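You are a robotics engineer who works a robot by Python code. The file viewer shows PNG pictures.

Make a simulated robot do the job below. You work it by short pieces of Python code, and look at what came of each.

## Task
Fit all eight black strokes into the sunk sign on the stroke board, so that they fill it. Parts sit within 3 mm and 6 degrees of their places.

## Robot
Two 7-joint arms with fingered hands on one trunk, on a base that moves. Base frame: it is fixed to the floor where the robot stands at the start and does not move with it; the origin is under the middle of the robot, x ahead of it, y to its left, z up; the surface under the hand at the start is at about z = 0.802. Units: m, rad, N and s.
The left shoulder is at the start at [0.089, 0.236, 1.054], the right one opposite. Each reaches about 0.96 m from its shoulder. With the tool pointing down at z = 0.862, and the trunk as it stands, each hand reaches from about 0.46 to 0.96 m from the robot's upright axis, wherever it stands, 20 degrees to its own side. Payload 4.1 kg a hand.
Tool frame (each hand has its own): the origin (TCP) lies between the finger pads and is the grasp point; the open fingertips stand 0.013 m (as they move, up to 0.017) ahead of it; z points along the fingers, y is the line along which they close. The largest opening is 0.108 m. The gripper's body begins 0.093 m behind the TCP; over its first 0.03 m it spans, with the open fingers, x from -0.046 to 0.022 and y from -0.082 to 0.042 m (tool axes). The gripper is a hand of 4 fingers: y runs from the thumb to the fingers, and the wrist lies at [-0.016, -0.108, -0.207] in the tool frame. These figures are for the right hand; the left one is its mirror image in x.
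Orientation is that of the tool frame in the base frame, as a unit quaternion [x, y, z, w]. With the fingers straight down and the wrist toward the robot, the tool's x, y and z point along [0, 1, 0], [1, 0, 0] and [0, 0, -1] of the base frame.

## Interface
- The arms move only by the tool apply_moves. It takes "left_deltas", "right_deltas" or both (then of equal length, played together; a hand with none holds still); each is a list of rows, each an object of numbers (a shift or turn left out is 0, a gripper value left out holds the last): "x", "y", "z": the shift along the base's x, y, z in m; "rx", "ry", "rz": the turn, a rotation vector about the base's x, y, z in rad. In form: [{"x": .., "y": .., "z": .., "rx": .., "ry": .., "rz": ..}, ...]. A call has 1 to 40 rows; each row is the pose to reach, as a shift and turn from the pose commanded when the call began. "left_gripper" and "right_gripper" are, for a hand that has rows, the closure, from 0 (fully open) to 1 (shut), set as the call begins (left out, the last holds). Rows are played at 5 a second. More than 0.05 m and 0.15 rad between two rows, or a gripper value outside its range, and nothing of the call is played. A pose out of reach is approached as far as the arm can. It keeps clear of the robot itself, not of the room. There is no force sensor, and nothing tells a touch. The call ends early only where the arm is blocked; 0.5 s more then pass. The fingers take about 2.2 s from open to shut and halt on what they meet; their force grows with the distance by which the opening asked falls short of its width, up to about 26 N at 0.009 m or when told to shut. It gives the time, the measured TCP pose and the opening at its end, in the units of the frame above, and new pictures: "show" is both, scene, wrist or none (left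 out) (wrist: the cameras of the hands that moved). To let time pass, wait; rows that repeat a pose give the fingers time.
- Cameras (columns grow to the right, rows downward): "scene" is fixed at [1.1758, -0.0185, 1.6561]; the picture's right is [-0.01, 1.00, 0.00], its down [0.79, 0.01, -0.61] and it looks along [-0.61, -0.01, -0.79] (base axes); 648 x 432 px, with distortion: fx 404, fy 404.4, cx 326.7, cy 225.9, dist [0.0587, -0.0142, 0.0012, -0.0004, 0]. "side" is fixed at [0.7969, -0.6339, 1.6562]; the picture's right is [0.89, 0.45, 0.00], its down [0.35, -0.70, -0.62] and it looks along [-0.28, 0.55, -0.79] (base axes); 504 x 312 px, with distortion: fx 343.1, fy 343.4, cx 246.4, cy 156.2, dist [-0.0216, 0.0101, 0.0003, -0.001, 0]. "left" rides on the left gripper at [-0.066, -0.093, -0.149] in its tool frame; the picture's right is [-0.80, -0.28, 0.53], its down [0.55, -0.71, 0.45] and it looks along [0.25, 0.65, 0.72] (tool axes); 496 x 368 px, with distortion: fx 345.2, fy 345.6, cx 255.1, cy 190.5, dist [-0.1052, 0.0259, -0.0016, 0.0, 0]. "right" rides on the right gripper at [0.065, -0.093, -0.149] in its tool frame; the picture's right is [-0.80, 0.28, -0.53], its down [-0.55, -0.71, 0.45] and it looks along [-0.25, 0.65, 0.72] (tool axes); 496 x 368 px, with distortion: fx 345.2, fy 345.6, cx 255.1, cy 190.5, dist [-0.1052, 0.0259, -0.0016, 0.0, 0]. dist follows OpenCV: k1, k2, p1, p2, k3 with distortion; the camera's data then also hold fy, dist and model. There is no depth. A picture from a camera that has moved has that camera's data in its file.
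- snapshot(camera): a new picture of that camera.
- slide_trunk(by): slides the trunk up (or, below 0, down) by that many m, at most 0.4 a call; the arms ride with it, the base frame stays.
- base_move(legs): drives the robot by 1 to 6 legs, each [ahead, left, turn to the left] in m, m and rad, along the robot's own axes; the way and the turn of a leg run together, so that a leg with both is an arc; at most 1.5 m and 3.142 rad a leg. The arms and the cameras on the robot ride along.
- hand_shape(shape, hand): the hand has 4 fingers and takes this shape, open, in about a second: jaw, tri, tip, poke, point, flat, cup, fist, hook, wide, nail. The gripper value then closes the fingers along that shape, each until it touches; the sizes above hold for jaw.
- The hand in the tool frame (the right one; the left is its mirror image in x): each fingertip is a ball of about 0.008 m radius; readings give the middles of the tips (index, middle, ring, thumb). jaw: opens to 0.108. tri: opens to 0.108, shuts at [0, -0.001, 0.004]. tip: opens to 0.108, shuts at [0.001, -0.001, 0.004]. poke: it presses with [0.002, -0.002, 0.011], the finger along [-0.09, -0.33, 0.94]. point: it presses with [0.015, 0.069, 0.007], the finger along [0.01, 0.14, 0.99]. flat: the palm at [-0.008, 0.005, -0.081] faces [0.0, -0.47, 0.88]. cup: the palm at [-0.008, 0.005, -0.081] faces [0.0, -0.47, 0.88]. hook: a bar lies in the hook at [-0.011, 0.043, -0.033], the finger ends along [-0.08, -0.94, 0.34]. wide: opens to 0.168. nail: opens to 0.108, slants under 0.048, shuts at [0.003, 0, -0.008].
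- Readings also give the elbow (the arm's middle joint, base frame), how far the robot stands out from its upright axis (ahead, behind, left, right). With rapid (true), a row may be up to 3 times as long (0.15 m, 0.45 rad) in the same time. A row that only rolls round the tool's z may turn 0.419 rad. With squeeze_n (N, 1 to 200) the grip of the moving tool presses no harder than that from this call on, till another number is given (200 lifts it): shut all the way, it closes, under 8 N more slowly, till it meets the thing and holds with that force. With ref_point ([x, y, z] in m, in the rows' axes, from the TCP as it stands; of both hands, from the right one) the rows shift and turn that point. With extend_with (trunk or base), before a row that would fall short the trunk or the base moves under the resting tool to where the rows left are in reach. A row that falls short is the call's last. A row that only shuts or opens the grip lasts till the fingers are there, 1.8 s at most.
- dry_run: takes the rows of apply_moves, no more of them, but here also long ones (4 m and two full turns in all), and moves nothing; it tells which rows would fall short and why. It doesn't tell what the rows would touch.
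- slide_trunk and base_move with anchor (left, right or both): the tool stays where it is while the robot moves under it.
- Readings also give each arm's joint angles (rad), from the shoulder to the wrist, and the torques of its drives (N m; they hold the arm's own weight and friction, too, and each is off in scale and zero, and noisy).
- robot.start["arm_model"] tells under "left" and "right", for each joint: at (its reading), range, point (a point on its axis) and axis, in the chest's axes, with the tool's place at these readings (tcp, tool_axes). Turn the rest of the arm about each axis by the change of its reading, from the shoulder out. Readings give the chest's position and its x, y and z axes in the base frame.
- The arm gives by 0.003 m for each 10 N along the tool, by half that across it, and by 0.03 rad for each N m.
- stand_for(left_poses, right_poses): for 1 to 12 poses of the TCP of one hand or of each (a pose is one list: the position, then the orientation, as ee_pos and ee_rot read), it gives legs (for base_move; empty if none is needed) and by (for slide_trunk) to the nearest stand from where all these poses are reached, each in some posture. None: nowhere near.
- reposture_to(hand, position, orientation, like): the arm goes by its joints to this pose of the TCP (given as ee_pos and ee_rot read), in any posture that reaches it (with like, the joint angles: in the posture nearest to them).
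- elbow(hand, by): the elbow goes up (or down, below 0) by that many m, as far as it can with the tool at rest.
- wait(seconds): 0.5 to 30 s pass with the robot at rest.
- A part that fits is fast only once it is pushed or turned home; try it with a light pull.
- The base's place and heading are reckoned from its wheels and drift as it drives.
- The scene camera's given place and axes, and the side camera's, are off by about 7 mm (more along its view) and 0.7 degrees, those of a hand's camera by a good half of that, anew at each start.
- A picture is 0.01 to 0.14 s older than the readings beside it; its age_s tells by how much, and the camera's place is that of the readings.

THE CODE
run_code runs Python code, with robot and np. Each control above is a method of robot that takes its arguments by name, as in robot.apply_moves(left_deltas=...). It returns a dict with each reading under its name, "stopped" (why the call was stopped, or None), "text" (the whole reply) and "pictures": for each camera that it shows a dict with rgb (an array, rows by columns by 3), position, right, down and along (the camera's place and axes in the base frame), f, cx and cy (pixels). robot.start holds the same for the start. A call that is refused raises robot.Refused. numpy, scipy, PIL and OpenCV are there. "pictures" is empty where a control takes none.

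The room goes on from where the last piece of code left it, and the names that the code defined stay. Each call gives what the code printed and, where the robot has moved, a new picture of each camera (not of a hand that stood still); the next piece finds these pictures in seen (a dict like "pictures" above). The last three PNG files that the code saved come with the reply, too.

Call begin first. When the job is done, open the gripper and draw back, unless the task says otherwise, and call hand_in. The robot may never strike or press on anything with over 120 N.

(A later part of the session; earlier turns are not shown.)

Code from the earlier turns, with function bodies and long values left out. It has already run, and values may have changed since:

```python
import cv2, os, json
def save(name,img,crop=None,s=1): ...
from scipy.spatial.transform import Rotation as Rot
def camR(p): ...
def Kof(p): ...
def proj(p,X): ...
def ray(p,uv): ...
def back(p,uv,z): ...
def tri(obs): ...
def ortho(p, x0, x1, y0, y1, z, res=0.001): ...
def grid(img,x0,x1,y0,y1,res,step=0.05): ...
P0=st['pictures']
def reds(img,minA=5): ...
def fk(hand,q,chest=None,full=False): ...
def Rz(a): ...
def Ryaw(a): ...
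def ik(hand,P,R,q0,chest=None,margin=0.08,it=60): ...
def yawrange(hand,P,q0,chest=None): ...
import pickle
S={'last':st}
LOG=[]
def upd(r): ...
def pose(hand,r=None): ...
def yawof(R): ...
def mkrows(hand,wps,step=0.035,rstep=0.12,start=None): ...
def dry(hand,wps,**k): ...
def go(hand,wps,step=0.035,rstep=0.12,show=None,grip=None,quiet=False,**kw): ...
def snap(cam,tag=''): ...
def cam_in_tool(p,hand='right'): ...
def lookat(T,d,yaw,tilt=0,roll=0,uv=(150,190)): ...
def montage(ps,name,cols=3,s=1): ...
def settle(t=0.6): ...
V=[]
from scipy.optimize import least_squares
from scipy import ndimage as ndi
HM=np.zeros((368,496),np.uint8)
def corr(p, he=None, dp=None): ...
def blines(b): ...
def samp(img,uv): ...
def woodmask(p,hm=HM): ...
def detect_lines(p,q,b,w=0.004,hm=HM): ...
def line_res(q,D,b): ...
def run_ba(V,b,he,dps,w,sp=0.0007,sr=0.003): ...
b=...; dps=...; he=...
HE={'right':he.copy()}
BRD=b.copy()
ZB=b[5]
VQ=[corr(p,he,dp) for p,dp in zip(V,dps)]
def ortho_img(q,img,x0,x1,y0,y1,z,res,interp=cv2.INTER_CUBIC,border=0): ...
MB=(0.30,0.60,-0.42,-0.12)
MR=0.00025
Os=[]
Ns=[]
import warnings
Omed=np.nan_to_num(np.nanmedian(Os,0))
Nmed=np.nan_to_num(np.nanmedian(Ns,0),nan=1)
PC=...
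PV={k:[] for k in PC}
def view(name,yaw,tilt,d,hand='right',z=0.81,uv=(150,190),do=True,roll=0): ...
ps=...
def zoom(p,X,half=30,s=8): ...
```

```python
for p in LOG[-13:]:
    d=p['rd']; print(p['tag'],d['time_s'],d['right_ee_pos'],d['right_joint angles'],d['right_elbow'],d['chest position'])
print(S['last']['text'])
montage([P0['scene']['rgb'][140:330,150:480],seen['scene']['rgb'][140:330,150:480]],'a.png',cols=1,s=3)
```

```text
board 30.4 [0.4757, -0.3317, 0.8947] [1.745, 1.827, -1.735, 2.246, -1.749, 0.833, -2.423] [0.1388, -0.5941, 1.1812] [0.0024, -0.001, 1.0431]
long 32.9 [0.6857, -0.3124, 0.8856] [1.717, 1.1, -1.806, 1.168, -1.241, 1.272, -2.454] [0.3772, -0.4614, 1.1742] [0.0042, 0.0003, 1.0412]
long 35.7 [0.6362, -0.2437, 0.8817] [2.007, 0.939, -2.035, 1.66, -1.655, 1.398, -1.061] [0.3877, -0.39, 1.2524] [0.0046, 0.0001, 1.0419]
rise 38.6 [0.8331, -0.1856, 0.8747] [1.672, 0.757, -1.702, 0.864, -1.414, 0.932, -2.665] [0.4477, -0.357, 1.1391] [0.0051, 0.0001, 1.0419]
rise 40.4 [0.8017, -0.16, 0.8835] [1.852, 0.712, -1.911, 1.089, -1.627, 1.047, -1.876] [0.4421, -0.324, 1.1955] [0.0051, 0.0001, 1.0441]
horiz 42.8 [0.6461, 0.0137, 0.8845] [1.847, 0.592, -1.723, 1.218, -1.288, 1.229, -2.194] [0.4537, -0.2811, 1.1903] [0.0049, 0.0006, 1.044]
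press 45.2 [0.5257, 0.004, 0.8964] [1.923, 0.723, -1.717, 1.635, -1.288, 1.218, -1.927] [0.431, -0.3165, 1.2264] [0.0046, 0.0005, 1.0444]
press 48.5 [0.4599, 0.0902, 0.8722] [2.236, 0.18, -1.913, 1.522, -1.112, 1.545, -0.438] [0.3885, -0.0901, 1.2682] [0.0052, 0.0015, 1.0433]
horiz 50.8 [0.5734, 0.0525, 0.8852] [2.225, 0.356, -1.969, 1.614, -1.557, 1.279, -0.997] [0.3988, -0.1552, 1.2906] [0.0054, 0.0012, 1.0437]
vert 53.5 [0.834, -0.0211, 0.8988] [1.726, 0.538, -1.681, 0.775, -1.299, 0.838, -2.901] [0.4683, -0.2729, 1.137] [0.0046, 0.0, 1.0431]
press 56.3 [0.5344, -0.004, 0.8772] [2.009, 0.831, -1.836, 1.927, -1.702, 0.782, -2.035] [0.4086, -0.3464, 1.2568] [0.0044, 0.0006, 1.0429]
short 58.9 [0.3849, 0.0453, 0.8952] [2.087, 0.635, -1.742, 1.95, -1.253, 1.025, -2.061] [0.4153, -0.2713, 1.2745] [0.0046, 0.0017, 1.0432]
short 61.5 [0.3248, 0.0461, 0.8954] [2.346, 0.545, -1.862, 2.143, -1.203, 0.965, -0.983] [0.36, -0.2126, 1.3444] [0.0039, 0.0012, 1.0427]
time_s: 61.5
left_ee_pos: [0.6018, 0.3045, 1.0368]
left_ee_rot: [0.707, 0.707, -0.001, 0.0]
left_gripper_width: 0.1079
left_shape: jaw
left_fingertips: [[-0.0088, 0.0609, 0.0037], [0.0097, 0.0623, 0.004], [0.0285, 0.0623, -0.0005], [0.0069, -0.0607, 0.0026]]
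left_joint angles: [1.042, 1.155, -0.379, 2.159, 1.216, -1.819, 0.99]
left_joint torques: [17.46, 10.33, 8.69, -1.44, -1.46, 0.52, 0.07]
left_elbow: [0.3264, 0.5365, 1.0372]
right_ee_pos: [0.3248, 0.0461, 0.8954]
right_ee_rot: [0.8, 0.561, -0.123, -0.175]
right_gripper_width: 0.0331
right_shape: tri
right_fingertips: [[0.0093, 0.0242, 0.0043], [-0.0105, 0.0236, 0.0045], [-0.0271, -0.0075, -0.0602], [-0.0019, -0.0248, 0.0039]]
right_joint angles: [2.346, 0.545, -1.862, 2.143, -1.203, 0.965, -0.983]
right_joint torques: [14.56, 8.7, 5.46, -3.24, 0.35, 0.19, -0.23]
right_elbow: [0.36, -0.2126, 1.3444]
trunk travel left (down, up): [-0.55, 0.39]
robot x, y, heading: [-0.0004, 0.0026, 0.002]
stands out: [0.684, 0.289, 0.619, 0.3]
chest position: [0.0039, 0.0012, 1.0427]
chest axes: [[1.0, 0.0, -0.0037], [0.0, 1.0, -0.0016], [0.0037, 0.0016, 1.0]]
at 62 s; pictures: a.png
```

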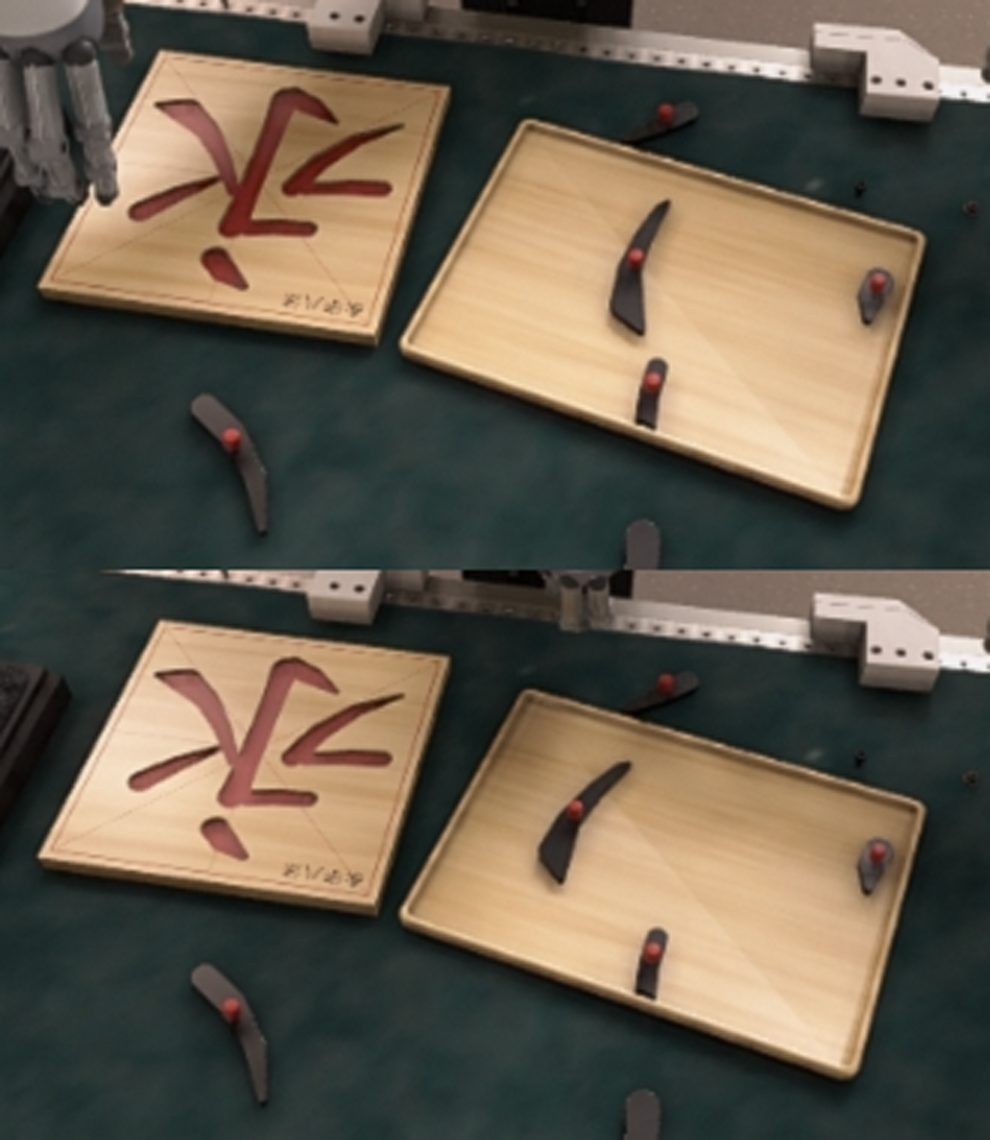

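```python
def Q(p): return corr(p,HE[p['cam']],p.get('dp'))
def knob_contour(p,X,rad=28,thr=0.5):
    q=Q(p); u,v=proj(q,np.array(X)); s=4
    u0,v0=int(round(u))-rad,int(round(v))-rad
    im=cv2.copyMakeBorder(p['rgb'],200,200,200,200,0)[v0+200:v0+200+2*rad,u0+200:u0+200+2*rad].astype(np.float32)
    im=cv2.resize(im,None,fx=s,fy=s,interpolation=cv2.INTER_CUBIC)
    sc=im[...,0]-1.45*im[...,1]
    m=(sc>max(14,0.3*np.percentile(sc,99.5))).astype(np.uint8)
    n,l,stt,c=cv2.connectedComponentsWithStats(m)
    if n<2: return None
    k=1+np.argmax(stt[1:,4]); cs,_=cv2.findContours((l==k).astype(np.uint8),cv2.RETR_EXTERNAL,cv2.CHAIN_APPROX_NONE)
    c=max(cs,key=len).reshape(-1,2)
    return (c+0.5)/s-0.5+[u0,v0]
TH=np.linspace(0,2*np.pi,32,endpoint=False); DIRS=np.c_[np.cos(TH),np.sin(TH)]
TC=np.linspace(0,2*np.pi,60,endpoint=False); CIR=np.c_[np.cos(TC),np.sin(TC),0*TC]
def knob_pts(x,y,z0,z1,r,r0=None,bev=0.001):
    r0=r if r0 is None else r0
    return np.r_[CIR*r0+[x,y,z0],CIR*r+[x,y,z1-bev],CIR*(r-bev*0.3)+[x,y,z1-0.3*bev],CIR*(r-bev)+[x,y,z1]]
def fit_knob(ps,X,free=True,geo=None,rad=28):
    cs=[knob_contour(p,X,rad) for p in ps]; qs=[Q(p) for p in ps]
    def par(x): return x if free else np.r_[x[:2],geo]
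    def f(x): return np.concatenate([(proj(q,knob_pts(*par(x)))@DIRS.T).max(0)-(c@DIRS.T).max(0) for q,c in zip(qs,cs)])
    x0=np.r_[X[0],X[1],X[2]-0.01,X[2]+0.008,0.0065,0.0065] if free else np.array(X[:2])
    s=least_squares(f,x0,x_scale=0.001,loss='soft_l1',f_scale=0.5)
    return s.x,np.sqrt(np.mean(s.fun**2))
for k,ps,X in [('long',PV['long'],(0.715,-0.255,0.82)),('rise',PV['rise'],(0.872,-0.123,0.82)),('horiz',PV['horiz']+PV['press'][:2],(0.658,0.077,0.825)),('short',PV['short'],(0.36,0.103,0.82)),('press',PV['press'][1:]+PV['short'][1:],(0.53,0.02,0.825))]:
    x,e=fit_knob(ps,X); print(k,np.round(x,4),round(e,2))
montage([zoom(PV['press'][1],(0.53,0.02,0.825),20,12),zoom(PV['horiz'][1],(0.658,0.077,0.825),20,12),zoom(PV['vert'][0],(0.877,0.25,0.815),20,12),zoom(PV['press'][0],(0.872,-0.123,0.82),20,12),zoom(PV['press'][1],(0.658,0.077,0.825),20,12),zoom(PV['vert'][0],(0.868,0.058,0.82),20,12)],'a.png')
```

```text
long [ 0.7208 -0.2503  0.8119  0.8248  0.0066  0.0053] 0.41
rise [ 0.8804 -0.1213  0.814   0.8267  0.0062  0.0057] 0.23
horiz [ 0.6741  0.0755  0.8173  0.8316  0.0068 -0.0036] 1.01
short [ 3.762e-01  1.073e-01  8.030e-01  8.167e-01  6.900e-03 -2.000e-04] 0.79
press [0.5316 0.0177 0.82   0.8334 0.0064 0.0052] 1.2
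at 62 s; pictures: a.png
```

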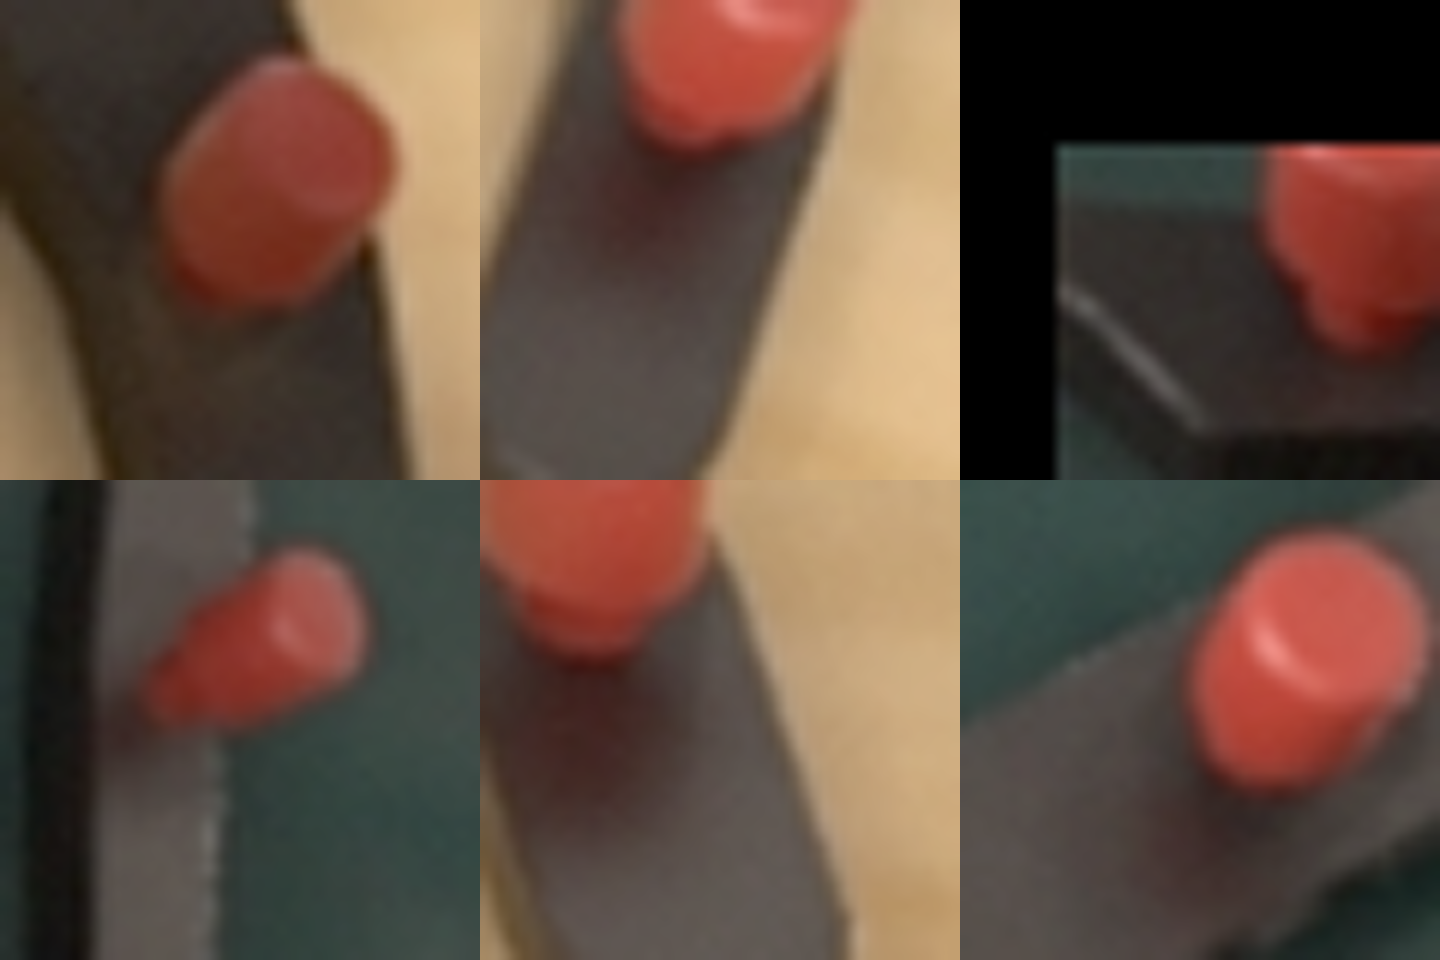

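```python
Na=np.array(Ns); Nlow=np.nan_to_num(np.nanpercentile(Na,15,axis=0),nan=1) if False else None
Nsrt=np.sort(np.nan_to_num(Na,nan=9),axis=0); Nlow=np.where(Nsrt[2]<8,(Nsrt[0]+Nsrt[1]+Nsrt[2])/3,np.minimum(Nsrt[0],1))
Nlow=cv2.GaussianBlur(Nlow,(0,0),0.8)
m=(Nlow<0.62).astype(np.uint8); m=cv2.morphologyEx(m,cv2.MORPH_OPEN,cv2.getStructuringElement(cv2.MORPH_ELLIPSE,(5,5)))
n,l=cv2.connectedComponents(m); REC=np.isin(l,[l[220,680],l[600,610],l[540,300]]).astype(np.uint8)
cs,_=cv2.findContours(REC,cv2.RETR_EXTERNAL,cv2.CHAIN_APPROX_NONE)
vis=np.clip(Omed,0,255).astype(np.uint8).copy()
for c in cs:
    a=cv2.approxPolyDP(c,1.3,True).reshape(-1,2); print(len(a),a.tolist())
    cv2.polylines(vis,[a],True,(0,255,0),1)
    for pt in a: cv2.circle(vis,tuple(int(v) for v in pt),2,(0,255,255),-1)
save('a.png',vis)
def gam(im,g=0.6): return (255*(np.clip(im,0,255)/255.)**g).astype(np.uint8)
ims=[]
for p,c,z in [(PV['long'][0],(0.725,-0.25),0.809),(PV['rise'][0],(0.88,-0.121),0.809),(PV['horiz'][0],(0.674,0.0755),0.815),(PV['press'][0],(0.535,0.07),0.815),(PV['short'][0],(0.376,0.107),0.809),(PV['vert'][0],(0.87,0.058),0.809)]:
    ims.append(gam(ortho_img(Q(p),p['rgb'],c[0]-0.11,c[0]+0.11,c[1]-0.06,c[1]+0.06,z,0.00025)))
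montage(ims[:3],'b.png'); montage(ims[3:],'c.png')
```

```text
34 [[82, 856], [90, 860], [98, 860], [215, 820], [265, 806], [286, 792], [371, 724], [412, 694], [481, 594], [501, 562], [504, 553], [503, 535], [501, 529], [490, 513], [467, 502], [447, 504], [429, 516], [418, 507], [263, 510], [164, 501], [131, 502], [116, 512], [106, 531], [108, 553], [121, 570], [140, 578], [263, 584], [387, 571], [389, 575], [345, 639], [234, 748], [86, 836], [79, 844], [79, 850]]
93 [[357, 334], [351, 347], [352, 366], [365, 383], [382, 390], [487, 402], [585, 397], [591, 399], [573, 535], [569, 547], [569, 557], [565, 573], [563, 593], [560, 600], [559, 617], [533, 761], [528, 799], [501, 928], [497, 931], [467, 913], [345, 855], [334, 855], [326, 864], [326, 871], [330, 878], [408, 982], [487, 1037], [512, 1050], [522, 1049], [525, 1040], [535, 1042], [559, 1040], [584, 1022], [595, 996], [610, 827], [640, 657], [643, 631], [652, 589], [653, 575], [657, 567], [661, 571], [701, 697], [735, 767], [752, 808], [760, 820], [773, 847], [830, 919], [866, 969], [895, 982], [904, 983], [1016, 969], [1026, 962], [1028, 958], [1028, 948], [1022, 939], [936, 871], [842, 793], [763, 673], [732, 608], [735, 604], [742, 604], [792, 582], [887, 545], [979, 490], [1009, 470], [1014, 465], [1023, 446], [1023, 434], [1020, 417], [1004, 397], [984, 388], [968, 388], [955, 392], [843, 483], [717, 573], [713, 569], [687, 512], [680, 506], [669, 504], [667, 501], [700, 381], [698, 350], [681, 326], [659, 316], [632, 317], [610, 332], [601, 325], [569, 325], [504, 329], [409, 322], [405, 320], [383, 320], [370, 323]]
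16 [[564, 95], [556, 106], [556, 113], [559, 120], [655, 264], [659, 268], [675, 276], [687, 278], [706, 275], [724, 263], [736, 240], [735, 215], [677, 139], [664, 131], [575, 92], [569, 92]]
at 62 s; pictures: a.png, b.png, c.png
```

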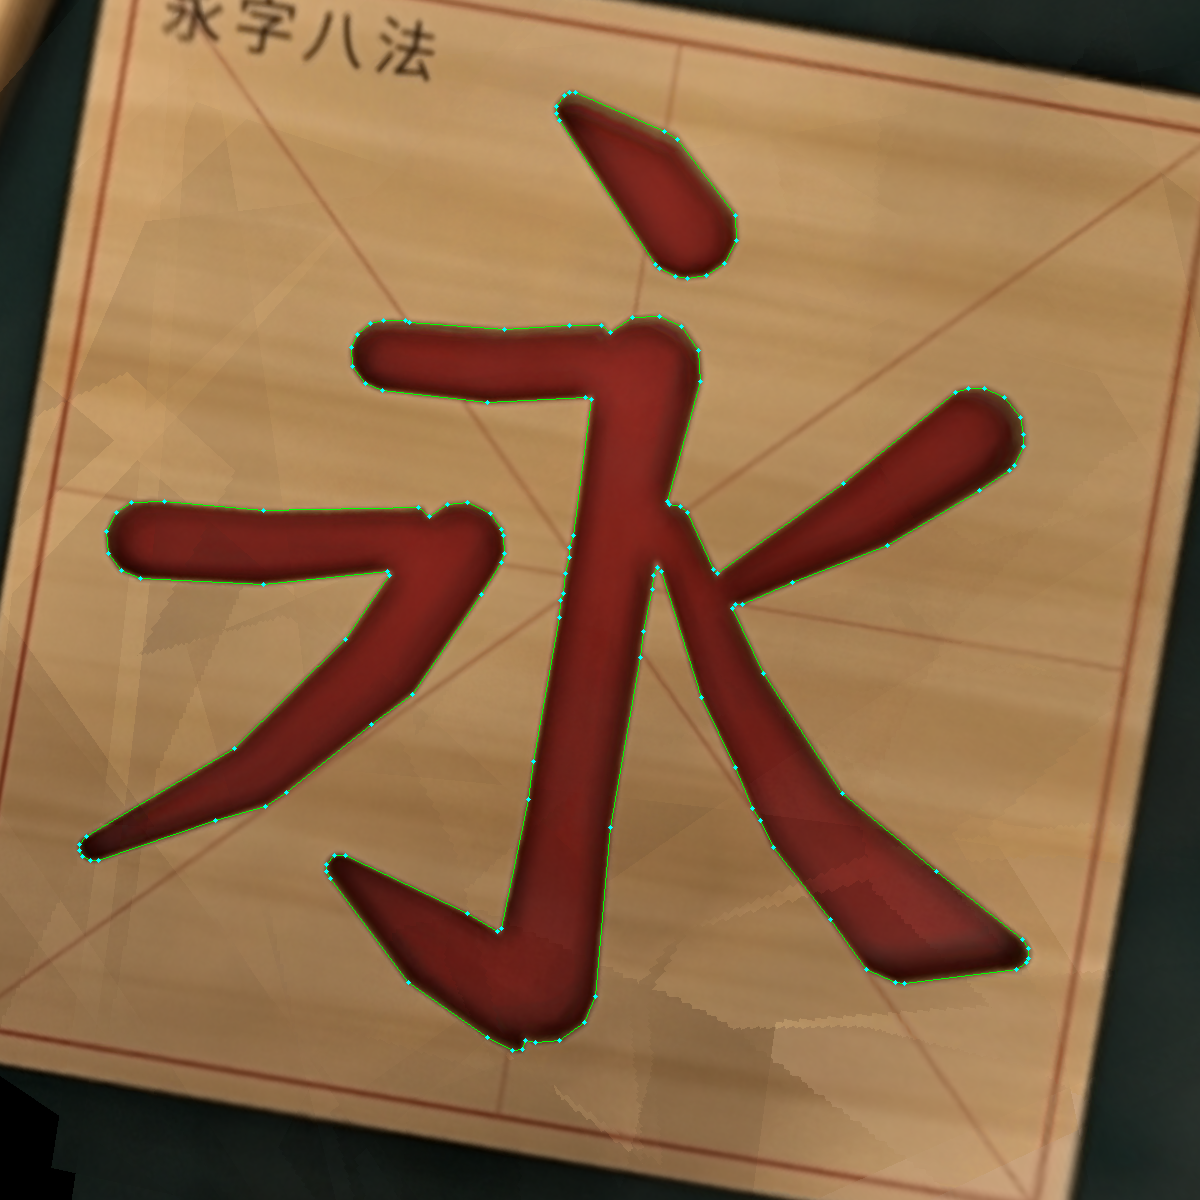

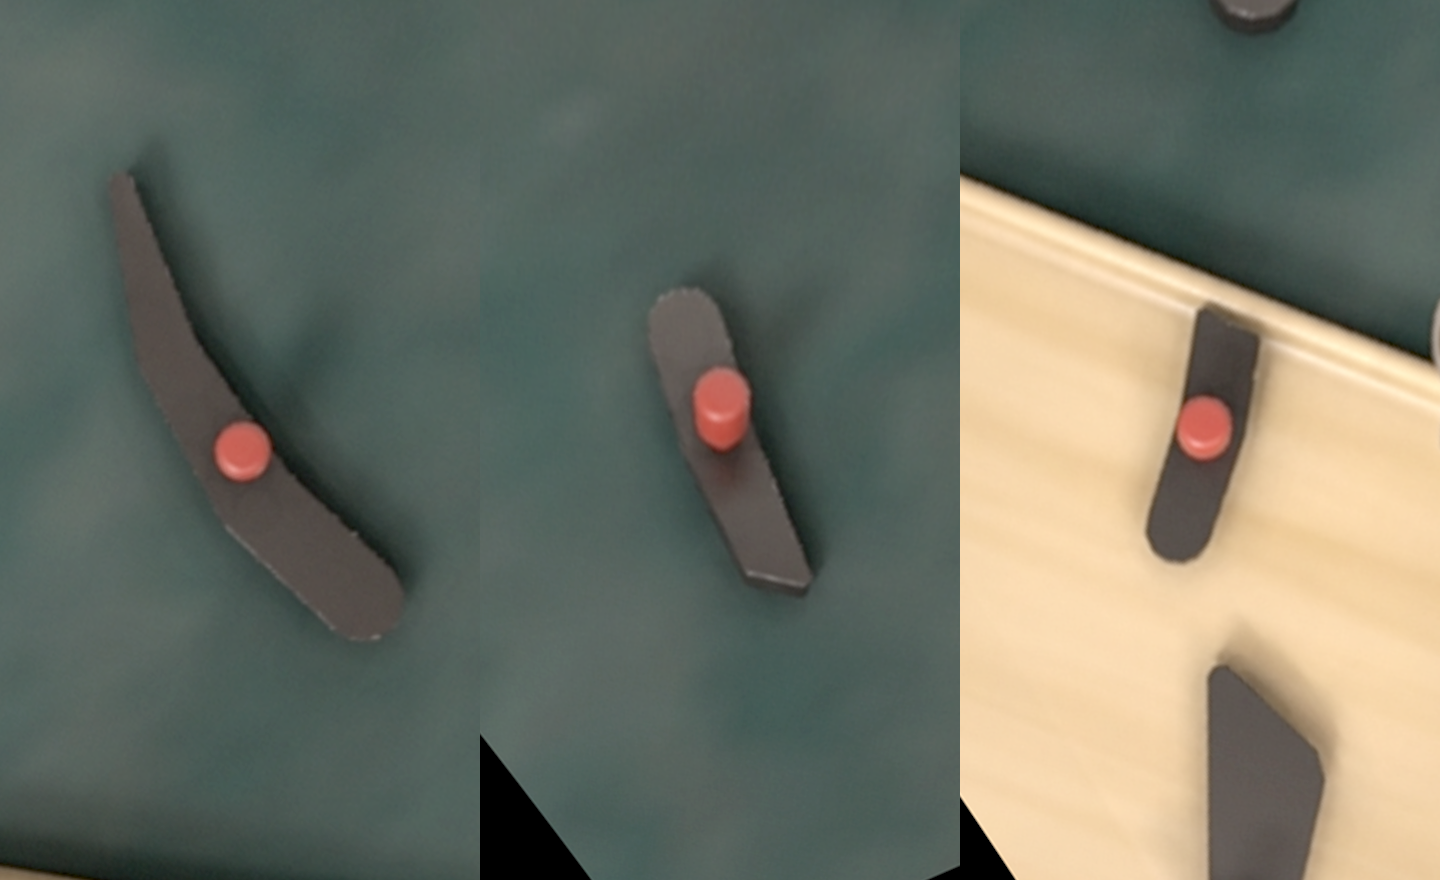

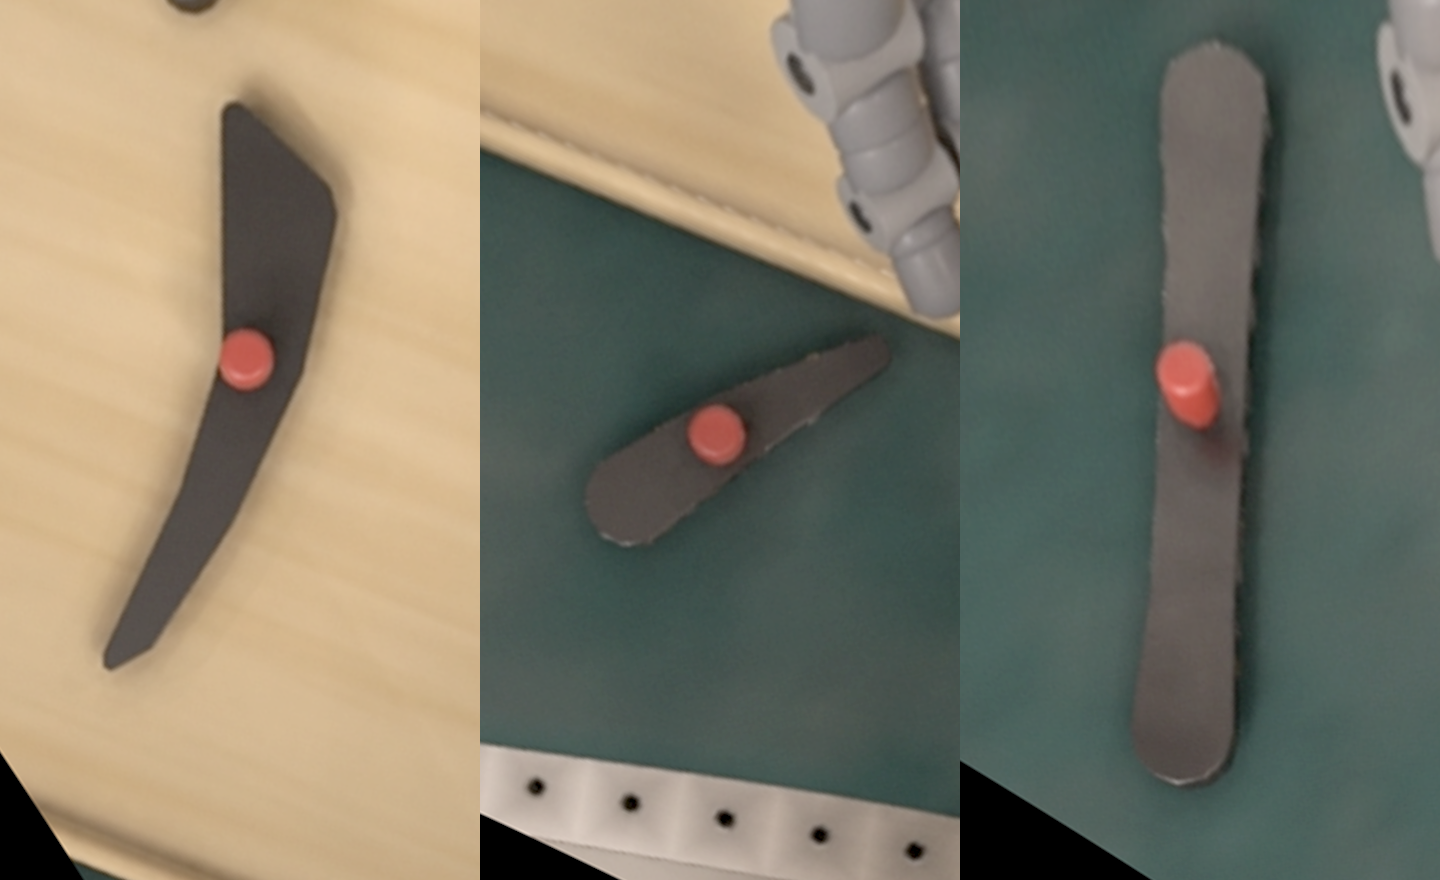

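```python
# mean nominal camera-in-tool
A=[cam_in_tool(p) for p in LOG if p['cam']=='right']
tcs=np.array([a[0] for a in A]); print(tcs.mean(0),tcs.std(0))
Rm=Rot.from_matrix(np.array([a[1] for a in A])); Rc=Rm.mean().as_matrix(); tc=tcs.mean(0); print((Rm*Rm.mean().inv()).as_rotvec().std(0))
CT={'right':(tc,Rc)}
def toolcam(p,he=None):
    hand=p['cam']; t,R=CT[hand]; q=dict(p); q['position']=t.copy(); q['right'],q['down'],q['along']=R.T
    return corr(q,HE[hand] if he is None else he)
def tool_from_cam(q):
    t=toolcam(q); R=camR(q)@camR(t).T
    return q['position']-R@t['position'],R
def draw(p,q,sets,crop,s=5,g=0.7):
    im=gam(cv2.copyMakeBorder(p['rgb'],300,300,300,300,0)[crop[1]+300:crop[3]+300,crop[0]+300:crop[2]+300],g); im=cv2.resize(im,None,fx=s,fy=s,interpolation=cv2.INTER_CUBIC)
    for X,col,mode in sets:
        uv=proj(q,X) if np.shape(X)[-1]==3 else np.array(X)
        uv=(uv-crop[:2]+0.5)*s-0.5
        if mode=='l': cv2.polylines(im,[np.round(uv*8).astype(np.int32)],True,col,1,cv2.LINE_AA,3)
        else:
            for a in uv: cv2.circle(im,tuple(np.round(a*8).astype(int).tolist()),10,col,-1,cv2.LINE_AA,3)
    return im
def ball(q,c,r=0.008):
    d=np.array(c)-q['position']; d/=np.linalg.norm(d); a=np.cross(d,[1,0,0]); a/=np.linalg.norm(a); bb=np.cross(d,a)
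    return np.array(c)+r*(np.outer(np.cos(TC),a)+np.outer(np.sin(TC),bb))
p=PV['press'][0]; t=toolcam(p); ft=np.array(p['rd']['right_fingertips']); print(ft)
print(np.array([pp['rd']['right_fingertips'] for pp in LOG[3:]]).std(0))
save('a.png',draw(p,t,[(ball(t,ft[i]),(0,255,0),'l') for i in (0,1,3)],(200,170,320,340),6))
# peg shape
data=[]
for k,ps,X in [('long',PV['long'],(0.7208,-0.2503,0.82)),('rise',PV['rise']+[PV['press'][0],PV['horiz'][1]],(0.8804,-0.1213,0.82)),('horiz',PV['horiz']+PV['press'][:2],(0.674,0.0755,0.826)),('short',PV['short'],(0.374,0.107,0.82)),('press',PV['press'][1:]+PV['short'][1:],(0.5316,0.0177,0.826))]:
    for p in ps: data.append((k,Q(p),knob_contour(p,X),X))
names=['long','rise','horiz','short','press']
def peg_pts(x,y,zt,g):
    r,h,rs,hs=g
    return np.r_[knob_pts(x,y,zt-h,zt,r),CIR*rs+[x,y,zt-hs]]
def f(x):
    g=x[:4]; zm,zt=x[4:6]; xy=x[6:16].reshape(5,2); sh=x[16:].reshape(-1,2); r=[]
    for (k,q,c,X),s_ in zip(data,sh):
        z=zt if k in('horiz','press') else zm
        r.append((((proj(q,peg_pts(*xy[names.index(k)],z,g))+s_*1e3)@DIRS.T).max(0)-(c@DIRS.T).max(0)))
    return np.r_[np.concatenate(r),sh.ravel()*1e3]
x0=np.r_[0.0065,0.011,0.0035,0.017,0.826,0.833,np.array([[d[3][:2] for d in data if d[0]==k][0] for k in names]).ravel(),np.zeros(2*len(data))]
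s=least_squares(f,x0,x_scale=0.001,loss='soft_l1'); print(np.round(s.x[:16],4),np.round(s.x[16:]*1e3,1),np.sqrt(np.mean(s.fun**2)))
PEG=s.x[:4].copy()
```

```text
[ 0.06566912 -0.0930276  -0.14923943] [0.00074405 0.00091322 0.00085211]
[0.00135524 0.00175581 0.0014004 ]
[[ 0.0093  0.0242  0.0043]
 [-0.0105  0.0236  0.0045]
 [-0.0271 -0.0075 -0.0602]
 [-0.0019 -0.0248  0.0039]]
[[1.73472348e-18 0.00000000e+00 8.67361738e-19]
 [3.46944695e-18 3.46944695e-18 1.73472348e-18]
 [1.04083409e-17 4.33680869e-18 1.38777878e-17]
 [4.33680869e-19 3.46944695e-18 4.33680869e-19]]
[ 0.0063  0.0094  0.0039  0.0156  0.8264  0.8331  0.7207 -0.25    0.8804
 -0.1213  0.6745  0.0755  0.3752  0.1073  0.5316  0.0176] [ 0.6  0.2 -0.6  0.3 -0.1 -0.1 -0.1 -0.1  0.  -0.   0.2  0.3  0.4  1.3
 -0.6  0.2 -0.1 -0.7 -0.2 -0.2  0.6 -0.2 -0.2  0.6  0.6 -0.8  0.3 -0.6
 -1.7  1.5] 0.3168148154986768
at 62 s; pictures: a.png
```

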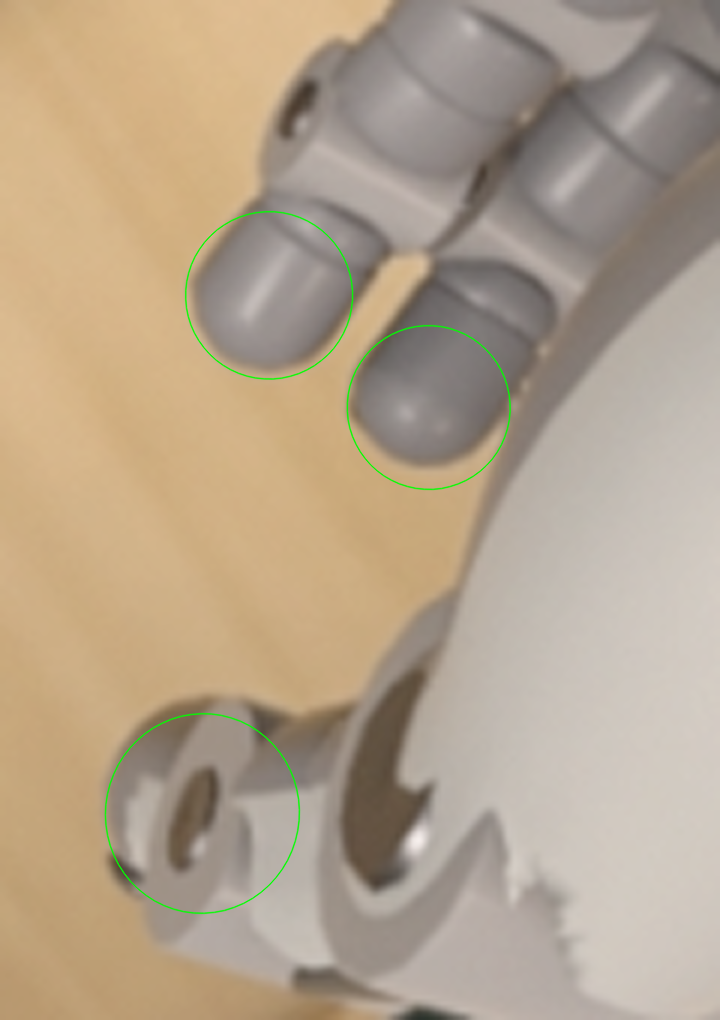

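```python
def px2w(a): 
    a=np.array(a,float); return np.stack([MB[1]-a[...,1]*MR,MB[3]-a[...,0]*MR],-1)
# (x,y,flag of the edge that starts here: 1 wall, 0 cut)
RAW={
'vert':[(610,332,1),(632,317,1),(659,316,1),(683,327,1),(699,351,1),(700,380,1),(667,501,0),(656,567,1),(640,657,1),(610,827,1),(596,996,1),(584,1022,1),(561,1039,1),(533,1042,0),(509,1030,0),(495,1008,0),(493,980,0),(501,928,1),(528,799,1),(560,600,1),(573,535,1),(591,399,0),(597,358,0)],
'horiz':[(602,325,1),(504,329,1),(388,319,1),(370,323,1),(357,334,1),(351,349,1),(352,366,1),(364,383,1),(382,390,1),(487,402,1),(594,397,0),(602,358,0),(612,334,0)],
'rise':[(420,507,1),(263,510,1),(148,500,1),(131,502,1),(116,512,1),(106,531,1),(108,553,1),(121,570,1),(140,578,1),(263,584,1),(395,570,0),(432,517,0)],
'long':[(82,856,1),(90,860,1),(98,860,1),(270,804,1),(412,694,1),(498,569,1),(504,551,1),(502,531,1),(490,513,1),(469,502,1),(447,504,1),(429,516,0),(390,574,1),(345,639,1),(234,748,1),(86,836,1),(79,846,1)],
'hook':[(503,934,1),(345,855,1),(334,855,1),(326,866,1),(330,878,1),(408,982,1),(487,1037,1),(513,1051,1),(523,1048,1),(526,1040,0),(513,1027,0),(500,1006,0),(498,980,0)],
'press':[(660,567,1),(701,697,1),(770,842,1),(866,969,1),(899,984,1),(1016,969,1),(1026,962,1),(1029,951,1),(1022,939,1),(842,793,1),(763,673,1),(732,608,0),(714,571,1),(687,512,1),(679,505,1),(666,503,0),(653,552,0)],
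'short':[(734,606,1),(887,545,1),(1003,475,1),(1016,463,1),(1024,442,1),(1020,417,1),(1004,397,1),(981,387,1),(956,392,1),(843,483,1),(715,574,0),(712,590,0),(720,605,0)],
'dot':[(564,95,1),(556,106,1),(558,118,1),(655,264,1),(673,276,1),(690,278,1),(708,274,1),(725,262,1),(736,240,1),(735,215,1),(675,136,1),(575,92,1)]}
def build(name,c=0.0007,ds=0.0015):
    a=np.array(RAW[name]); P=px2w(a[:,:2]); fl=a[:,2]
    e=np.roll(P,-1,0)-P; ar=0.5*np.sum(P[:,0]*e[:,1]-P[:,1]*e[:,0])
    cen=((P+np.roll(P,-1,0))*(P[:,0]*e[:,1]-P[:,1]*e[:,0])[:,None]).sum(0)/(6*ar)
    L=np.linalg.norm(e,axis=1); n=np.sign(ar)*np.c_[e[:,1],-e[:,0]]/L[:,None]
    n0=np.roll(n,1,0); poly=P-c*(n+n0)/np.maximum(1+(n*n0).sum(1),0.5)[:,None]
    pts=[];ns=[];fs=[]
    for i in range(len(P)):
        k=max(1,int(round(L[i]/ds)))
        for j in range(k): pts.append(P[i]+e[i]*(j+.5)/k); ns.append(n[i]); fs.append(fl[i])
    return dict(name=name,cen=cen,rim=np.array(pts)-cen,n=np.array(ns),wall=np.array(fs)>0,poly=poly-cen,rimpoly=P-cen,c=c,peg=np.zeros(2))
MOD={k:build(k) for k in RAW}
for k in MOD: print(k,np.round(MOD[k]['cen'],4))
r=go('right',[((0.40,0.04,0.94),Ryaw(-30)),((0.50,0.10,0.93),Ryaw(-40))],grip=0.89); settle(1)
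print(S['last']['right_fingertips'],S['last']['right_gripper_width'])
pm=snap('right','mask'); t=toolcam(pm)
sets=[]
for a in range(0,360,30):
    d=np.array([np.cos(np.radians(a)),np.sin(np.radians(a)),0]); sets.append((np.outer(np.arange(0,0.091,0.01),d)+[0,0,0.016],(0,255,255) if a%90 else (0,0,255) if a else (255,0,0),'p'))
save('a.png',draw(pm,t,sets,(0,0,496,368),3))
```

```text
vert [ 0.4305 -0.2684]
horiz [ 0.5099 -0.2401]
rise [ 0.4646 -0.1848]
long [ 0.4286 -0.2036]
hook [ 0.3634 -0.2279]
press [ 0.3997 -0.3254]
short [ 0.4761 -0.3415]
dot [ 0.5532 -0.2833]
go right at [0.4984 0.1003 0.9331] yaw -40.1 err mm [ 1.6 -0.3 -3.1] deg [ 0.3  -0.11  0.1 ] w 0.011 stopped None
[[0.0094, 0.0137, 0.0038], [-0.0106, 0.0135, 0.0054], [-0.0273, -0.0075, -0.0587], [-0.0009, -0.0135, 0.0028]] 0.011
at 65 s; pictures: scene, right, side, a.png
```

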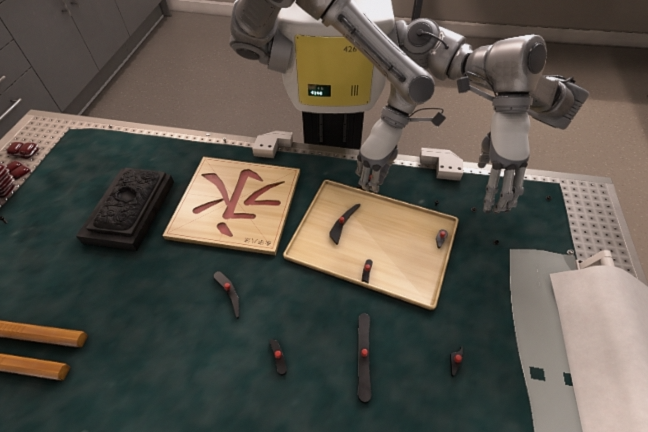

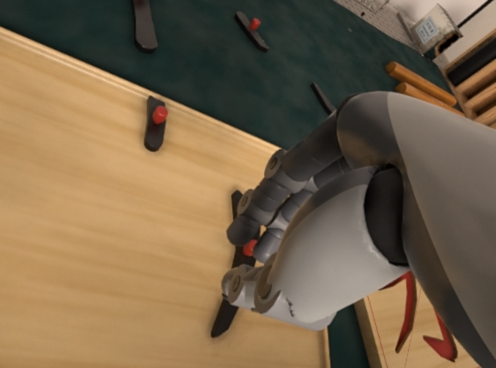

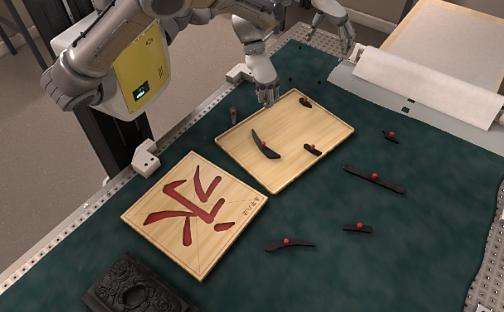

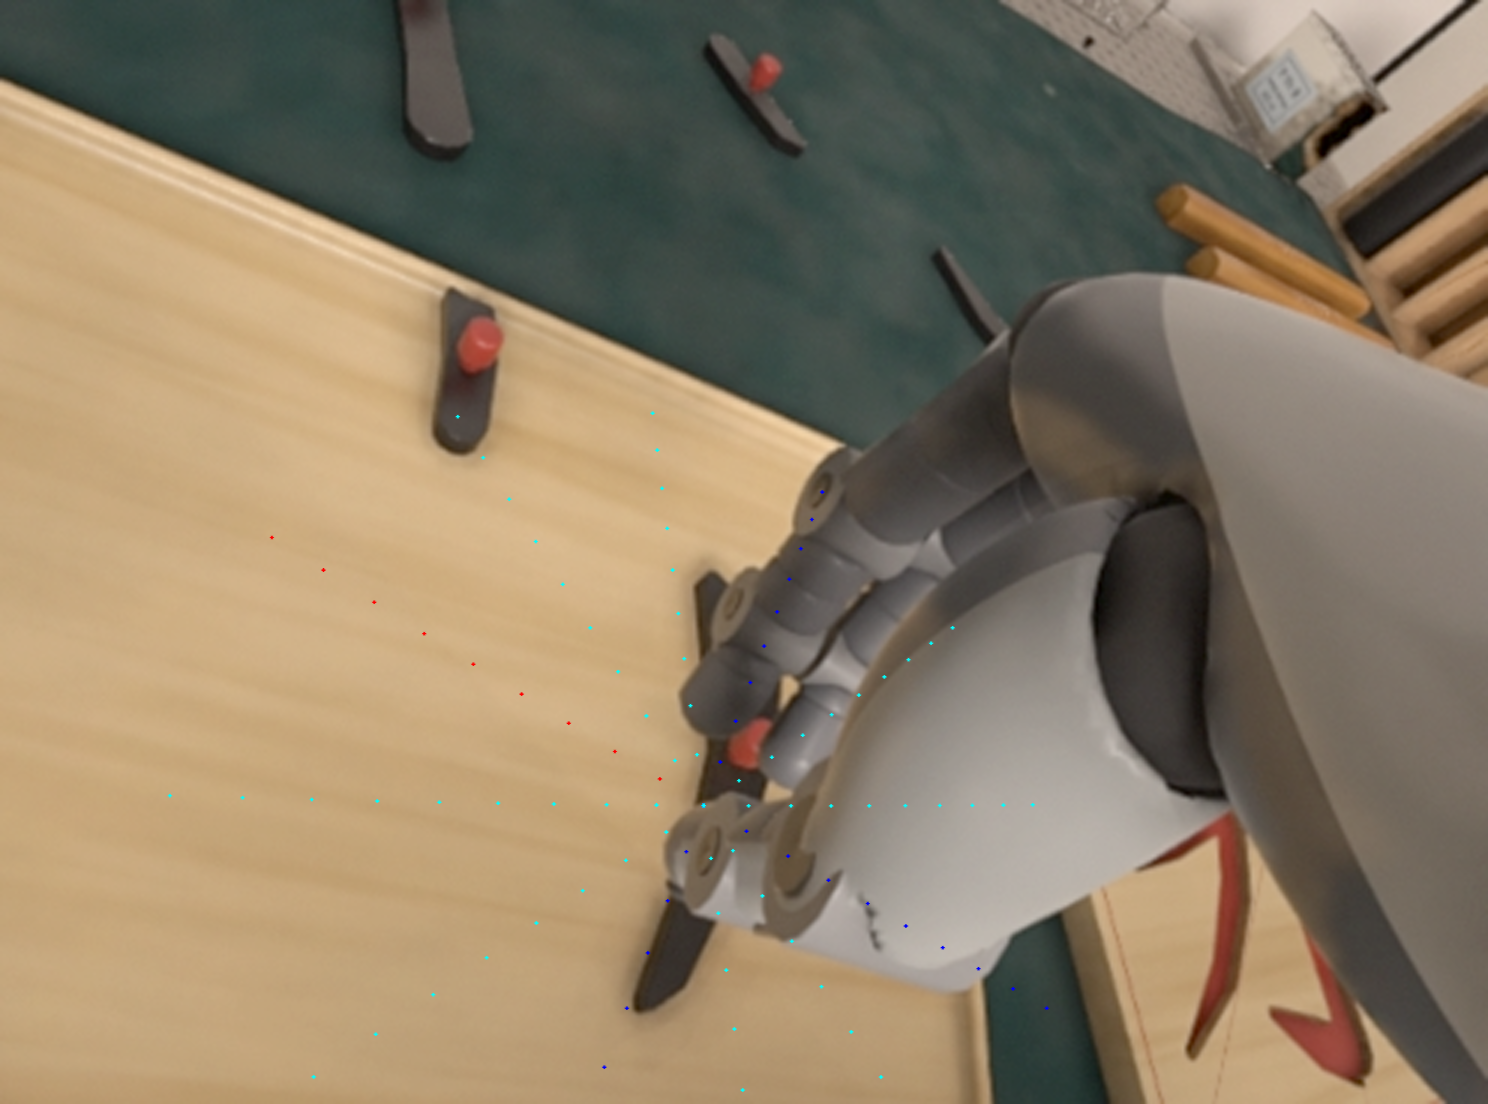

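```python
THK=0.008; CL=0.0007
def polymask(pts,dil=0):
    m=np.zeros((368,496),np.uint8); cv2.fillPoly(m,[np.array(pts,np.int32)],1)
    return cv2.dilate(m,cv2.getStructuringElement(cv2.MORPH_ELLIPSE,(2*dil+1,2*dil+1))) if dil else m
HMC=polymask([(227,232),(237,212),(238,196),(250,187),(264,177),(268,158),(283,148),(335,107),(360,91),(400,91),(496,118),(496,368),(465,368),(410,270),(335,315),(322,331),(255,312),(230,305),(221,290),(226,271),(243,263),(240,247)],3)
def handmask(p):
    w=p['rd'][p['cam']+'_gripper_width']
    m=HMC if w<0.02 else (HM|HMC if w<0.028 else HM)
    return m if p['cam']=='right' else np.roll(m[:,::-1],15,1)
def ppose(x):  # x,y,z(top),rx,ry,yaw(rad)
    return np.array(x[:3]),Rot.from_rotvec([x[3],x[4],0]).as_matrix()@Rot.from_rotvec([0,0,x[5]]).as_matrix()
def sil(name,x,q,c=None,thk=None,mode='sil'):
    M=MOD[name]; c=CL if c is None else c; thk=THK if thk is None else thk
    t,R=ppose(x); n=np.c_[M['n'],np.zeros(len(M['n']))]@R.T
    top=np.c_[M['rim']-c*M['n'],np.zeros(len(n))]@R.T+t
    return top,n,-R[:,2]*thk
def outline(name,x,thk=None):
    t,R=ppose(x); P=np.c_[MOD[name]['poly'],np.zeros(len(MOD[name]['poly']))]@R.T+t
    return P,P-R[:,2]*(thk or THK)
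def pegmask(name,x,q,dil=3):
    t,R=ppose(x); pg=MOD[name]['peg']; uv=proj(q,peg_pts(pg[0],pg[1],PEG[3],PEG)@R.T+t)
    return polymask(cv2.convexHull(uv.astype(np.float32)).reshape(-1,2),dil)
def pfeat(p,bg):
    f=p['rgb'].astype(np.float32)
    if bg=='wood': return f[...,0]/40.
    f=cv2.GaussianBlur(f,(0,0),0.7); return 12*(f[...,1]-f[...,0])/(f[...,1]+f[...,0]+10)
def find_edges(name,x,p,q,bg,w,c,thk,walls=True,ming=0.25):
    top,n,dn=sil(name,x,q,c,thk); near=((q['position']-top)*n).sum(1)>0
    X=top+near[:,None]*dn; uv=proj(q,X); tn=np.cross(n,dn/np.linalg.norm(dn)); tu=proj(q,X+tn*1e-4)-uv; tu/=np.linalg.norm(tu,axis=1,keepdims=True)+1e-12
    nu=np.c_[-tu[:,1],tu[:,0]]; nu*=np.sign(((proj(q,X+n*1e-4)-uv)*nu).sum(1))[:,None]
    o=np.arange(-w-1,w+1.01,0.25); G=uv[:,None]+nu[:,None]*o[None,:,None]
    F=pfeat(p,bg); pr=(samp(F,G)+samp(F,G+tu[:,None])+samp(F,G-tu[:,None]))/3
    occ=samp((handmask(p)|pegmask(name,x,q)).astype(np.float32),G)
    g=ndi.gaussian_filter1d(np.nan_to_num(pr),2.0,order=1,axis=1,mode='nearest')*4
    k=4+np.argmax(g[:,4:-4],1); i=np.arange(len(k)); gm=g[i,k]
    off=o[k]+0.25*0.5*(g[i,k-1]-g[i,k+1])/(g[i,k-1]-2*gm+g[i,k+1]-1e-9)
    ok=(~np.isnan(pr).any(1))&(np.nan_to_num(occ,nan=1).max(1)<0.5)&(gm>ming)&(k>4)&(k<len(o)-5)
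    # drop points hidden by the piece itself
    a,bm=outline(name,x,thk); pm_=np.zeros((368*2,496*2),np.uint8)
    for fr in np.linspace(0,1,5): cv2.fillPoly(pm_,[np.round(proj(q,a+(bm-a)*fr)*2).astype(np.int32)],1)
    ok&=np.nan_to_num(samp(pm_.astype(np.float32),(uv+nu*1.6)*2),nan=1)<0.5
    if walls: ok&=MOD[name]['wall']
    idx=np.where(ok)[0]
    return idx,near[idx],(uv+nu*off[:,None])[idx],nu[idx]
def fit_piece(name,views,x0,sig,bg='wood',ws=(6,3,2),freec=False,freet=False,walls=True,verbose=True,xp=None,ming=0.25):
    x=np.r_[x0,CL,THK]; xp=x.copy() if xp is None else np.r_[xp,CL,THK]
    sg=np.r_[sig,0.001 if freec else 1e-6,0.003 if freet else 1e-6]
    for w in ws:
        Es=[find_edges(name,x[:6],p,q,bg,w,x[6],x[7],walls,ming) for p,q in views]
        def res(x):
            r=[]
            for (p,q),(idx,near,uv,nu) in zip(views,Es):
                top,n,dn=sil(name,x[:6],q,x[6],x[7]); r.append(((proj(q,top[idx]+near[:,None]*dn)-uv)*nu).sum(1))
            return np.concatenate(r)
        sc=max(0.3,w/8)
        def f(x):
            e=res(x)/sc; return np.r_[0.5*np.sign(e)*np.sqrt(np.log1p(e*e)),(x-xp)/sg]
        s=least_squares(f,x,x_scale=np.minimum(sg,[1e-3]*3+[1e-2]*3+[1e-3]*2),max_nfev=40); x=s.x
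    e=res(x); sd=np.sqrt(np.diag(np.linalg.pinv(s.jac.T@s.jac)))
    if verbose: print(name,'xyz',np.round(x[:3],4),'deg',np.round(np.degrees(x[3:6]),2),'c,t',np.round(x[6:]*1e3,2),'n',len(e),'med px %.2f'%np.median(np.abs(e)),'sd mm',np.round(sd[:3]*1e3,2),'deg',np.round(np.degrees(sd[3:6]),2))
    return x,Es
def showfit(name,x,p,q,E=None,pad=18,s=None,extra=[]):
    a,bm=outline(name,x[:6]); uv=proj(q,np.r_[a,bm]); lo=np.floor(uv.min(0)-pad).astype(int); hi=np.ceil(uv.max(0)+pad).astype(int)
    lo=np.maximum(lo,-20); hi=np.minimum(hi,[516,388])
    s=s or max(2,min(9,int(900/max(hi-lo))))
    sets=[(a,(0,255,0),'l'),(bm,(0,160,255),'l')]+extra
    if E is not None: sets.append((E[2],(255,255,0),'p'))
    return draw(p,q,sets,np.r_[lo,hi],s)
D=np.radians
SIGT=[0.02,0.02,1e-5,1e-5,1e-5,0.3]
p=PV['press'][0]; k0,_=fit_knob([p],(0.545,0.07,0.826),False,(0.8237,0.8331,0.0063)); print(k0)
x1,E=fit_piece('press',[(p,Q(p))],[k0[0],k0[1],0.8175,0,0,D(126)],[0.02,0.02,0.005,1e-5,1e-5,0.3],ws=(10,6,3,2),freec=True); im1=showfit('press',x1,p,Q(p),E[0])
ims=[im1]
for p in PV['press'][1:]:
    x2,E=fit_piece('press',[(p,Q(p))],[0.5316,0.0176,0.8175,0,0,D(111)],[0.02,0.02,0.005,1e-5,1e-5,0.3],ws=(10,6,3,2),freec=True,freet=True); ims.append(showfit('press',x2,p,Q(p),E[0]))
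p=PV['horiz'][0]
x3,E=fit_piece('horiz',[(p,Q(p))],[0.6745,0.0755,0.8175,0,0,D(79)],[0.02,0.02,0.001,1e-5,1e-5,0.3],ws=(10,6,3,2),freec=True); ims.append(showfit('horiz',x3,p,Q(p),E[0]))
montage(ims,'a.png',cols=2)
```

```text
[0.55295794 0.06868845]
press xyz [0.5543 0.0702 0.8175] deg [ -0.     0.   129.54] c,t [0.51 8.  ] n 187 med px 0.06 sd mm [0.22 0.05 0.76] deg [0.   0.   0.07]
press xyz [0.5332 0.0191 0.8179] deg [  0.    -0.   115.53] c,t [0.46 7.73] n 164 med px 0.07 sd mm [0.28 0.76 0.79] deg [0.   0.   0.09]
press xyz [0.5335 0.0189 0.8177] deg [  0.    -0.   115.38] c,t [0.52 8.99] n 132 med px 0.08 sd mm [0.4  0.13 1.26] deg [0.  0.  0.1]
horiz xyz [0.6745 0.0746 0.8175] deg [ 0.   -0.   77.85] c,t [0.59 8.  ] n 75 med px 0.12 sd mm [0.2  0.07 1.  ] deg [0.   0.   0.19]
at 65 s; pictures: a.png
```

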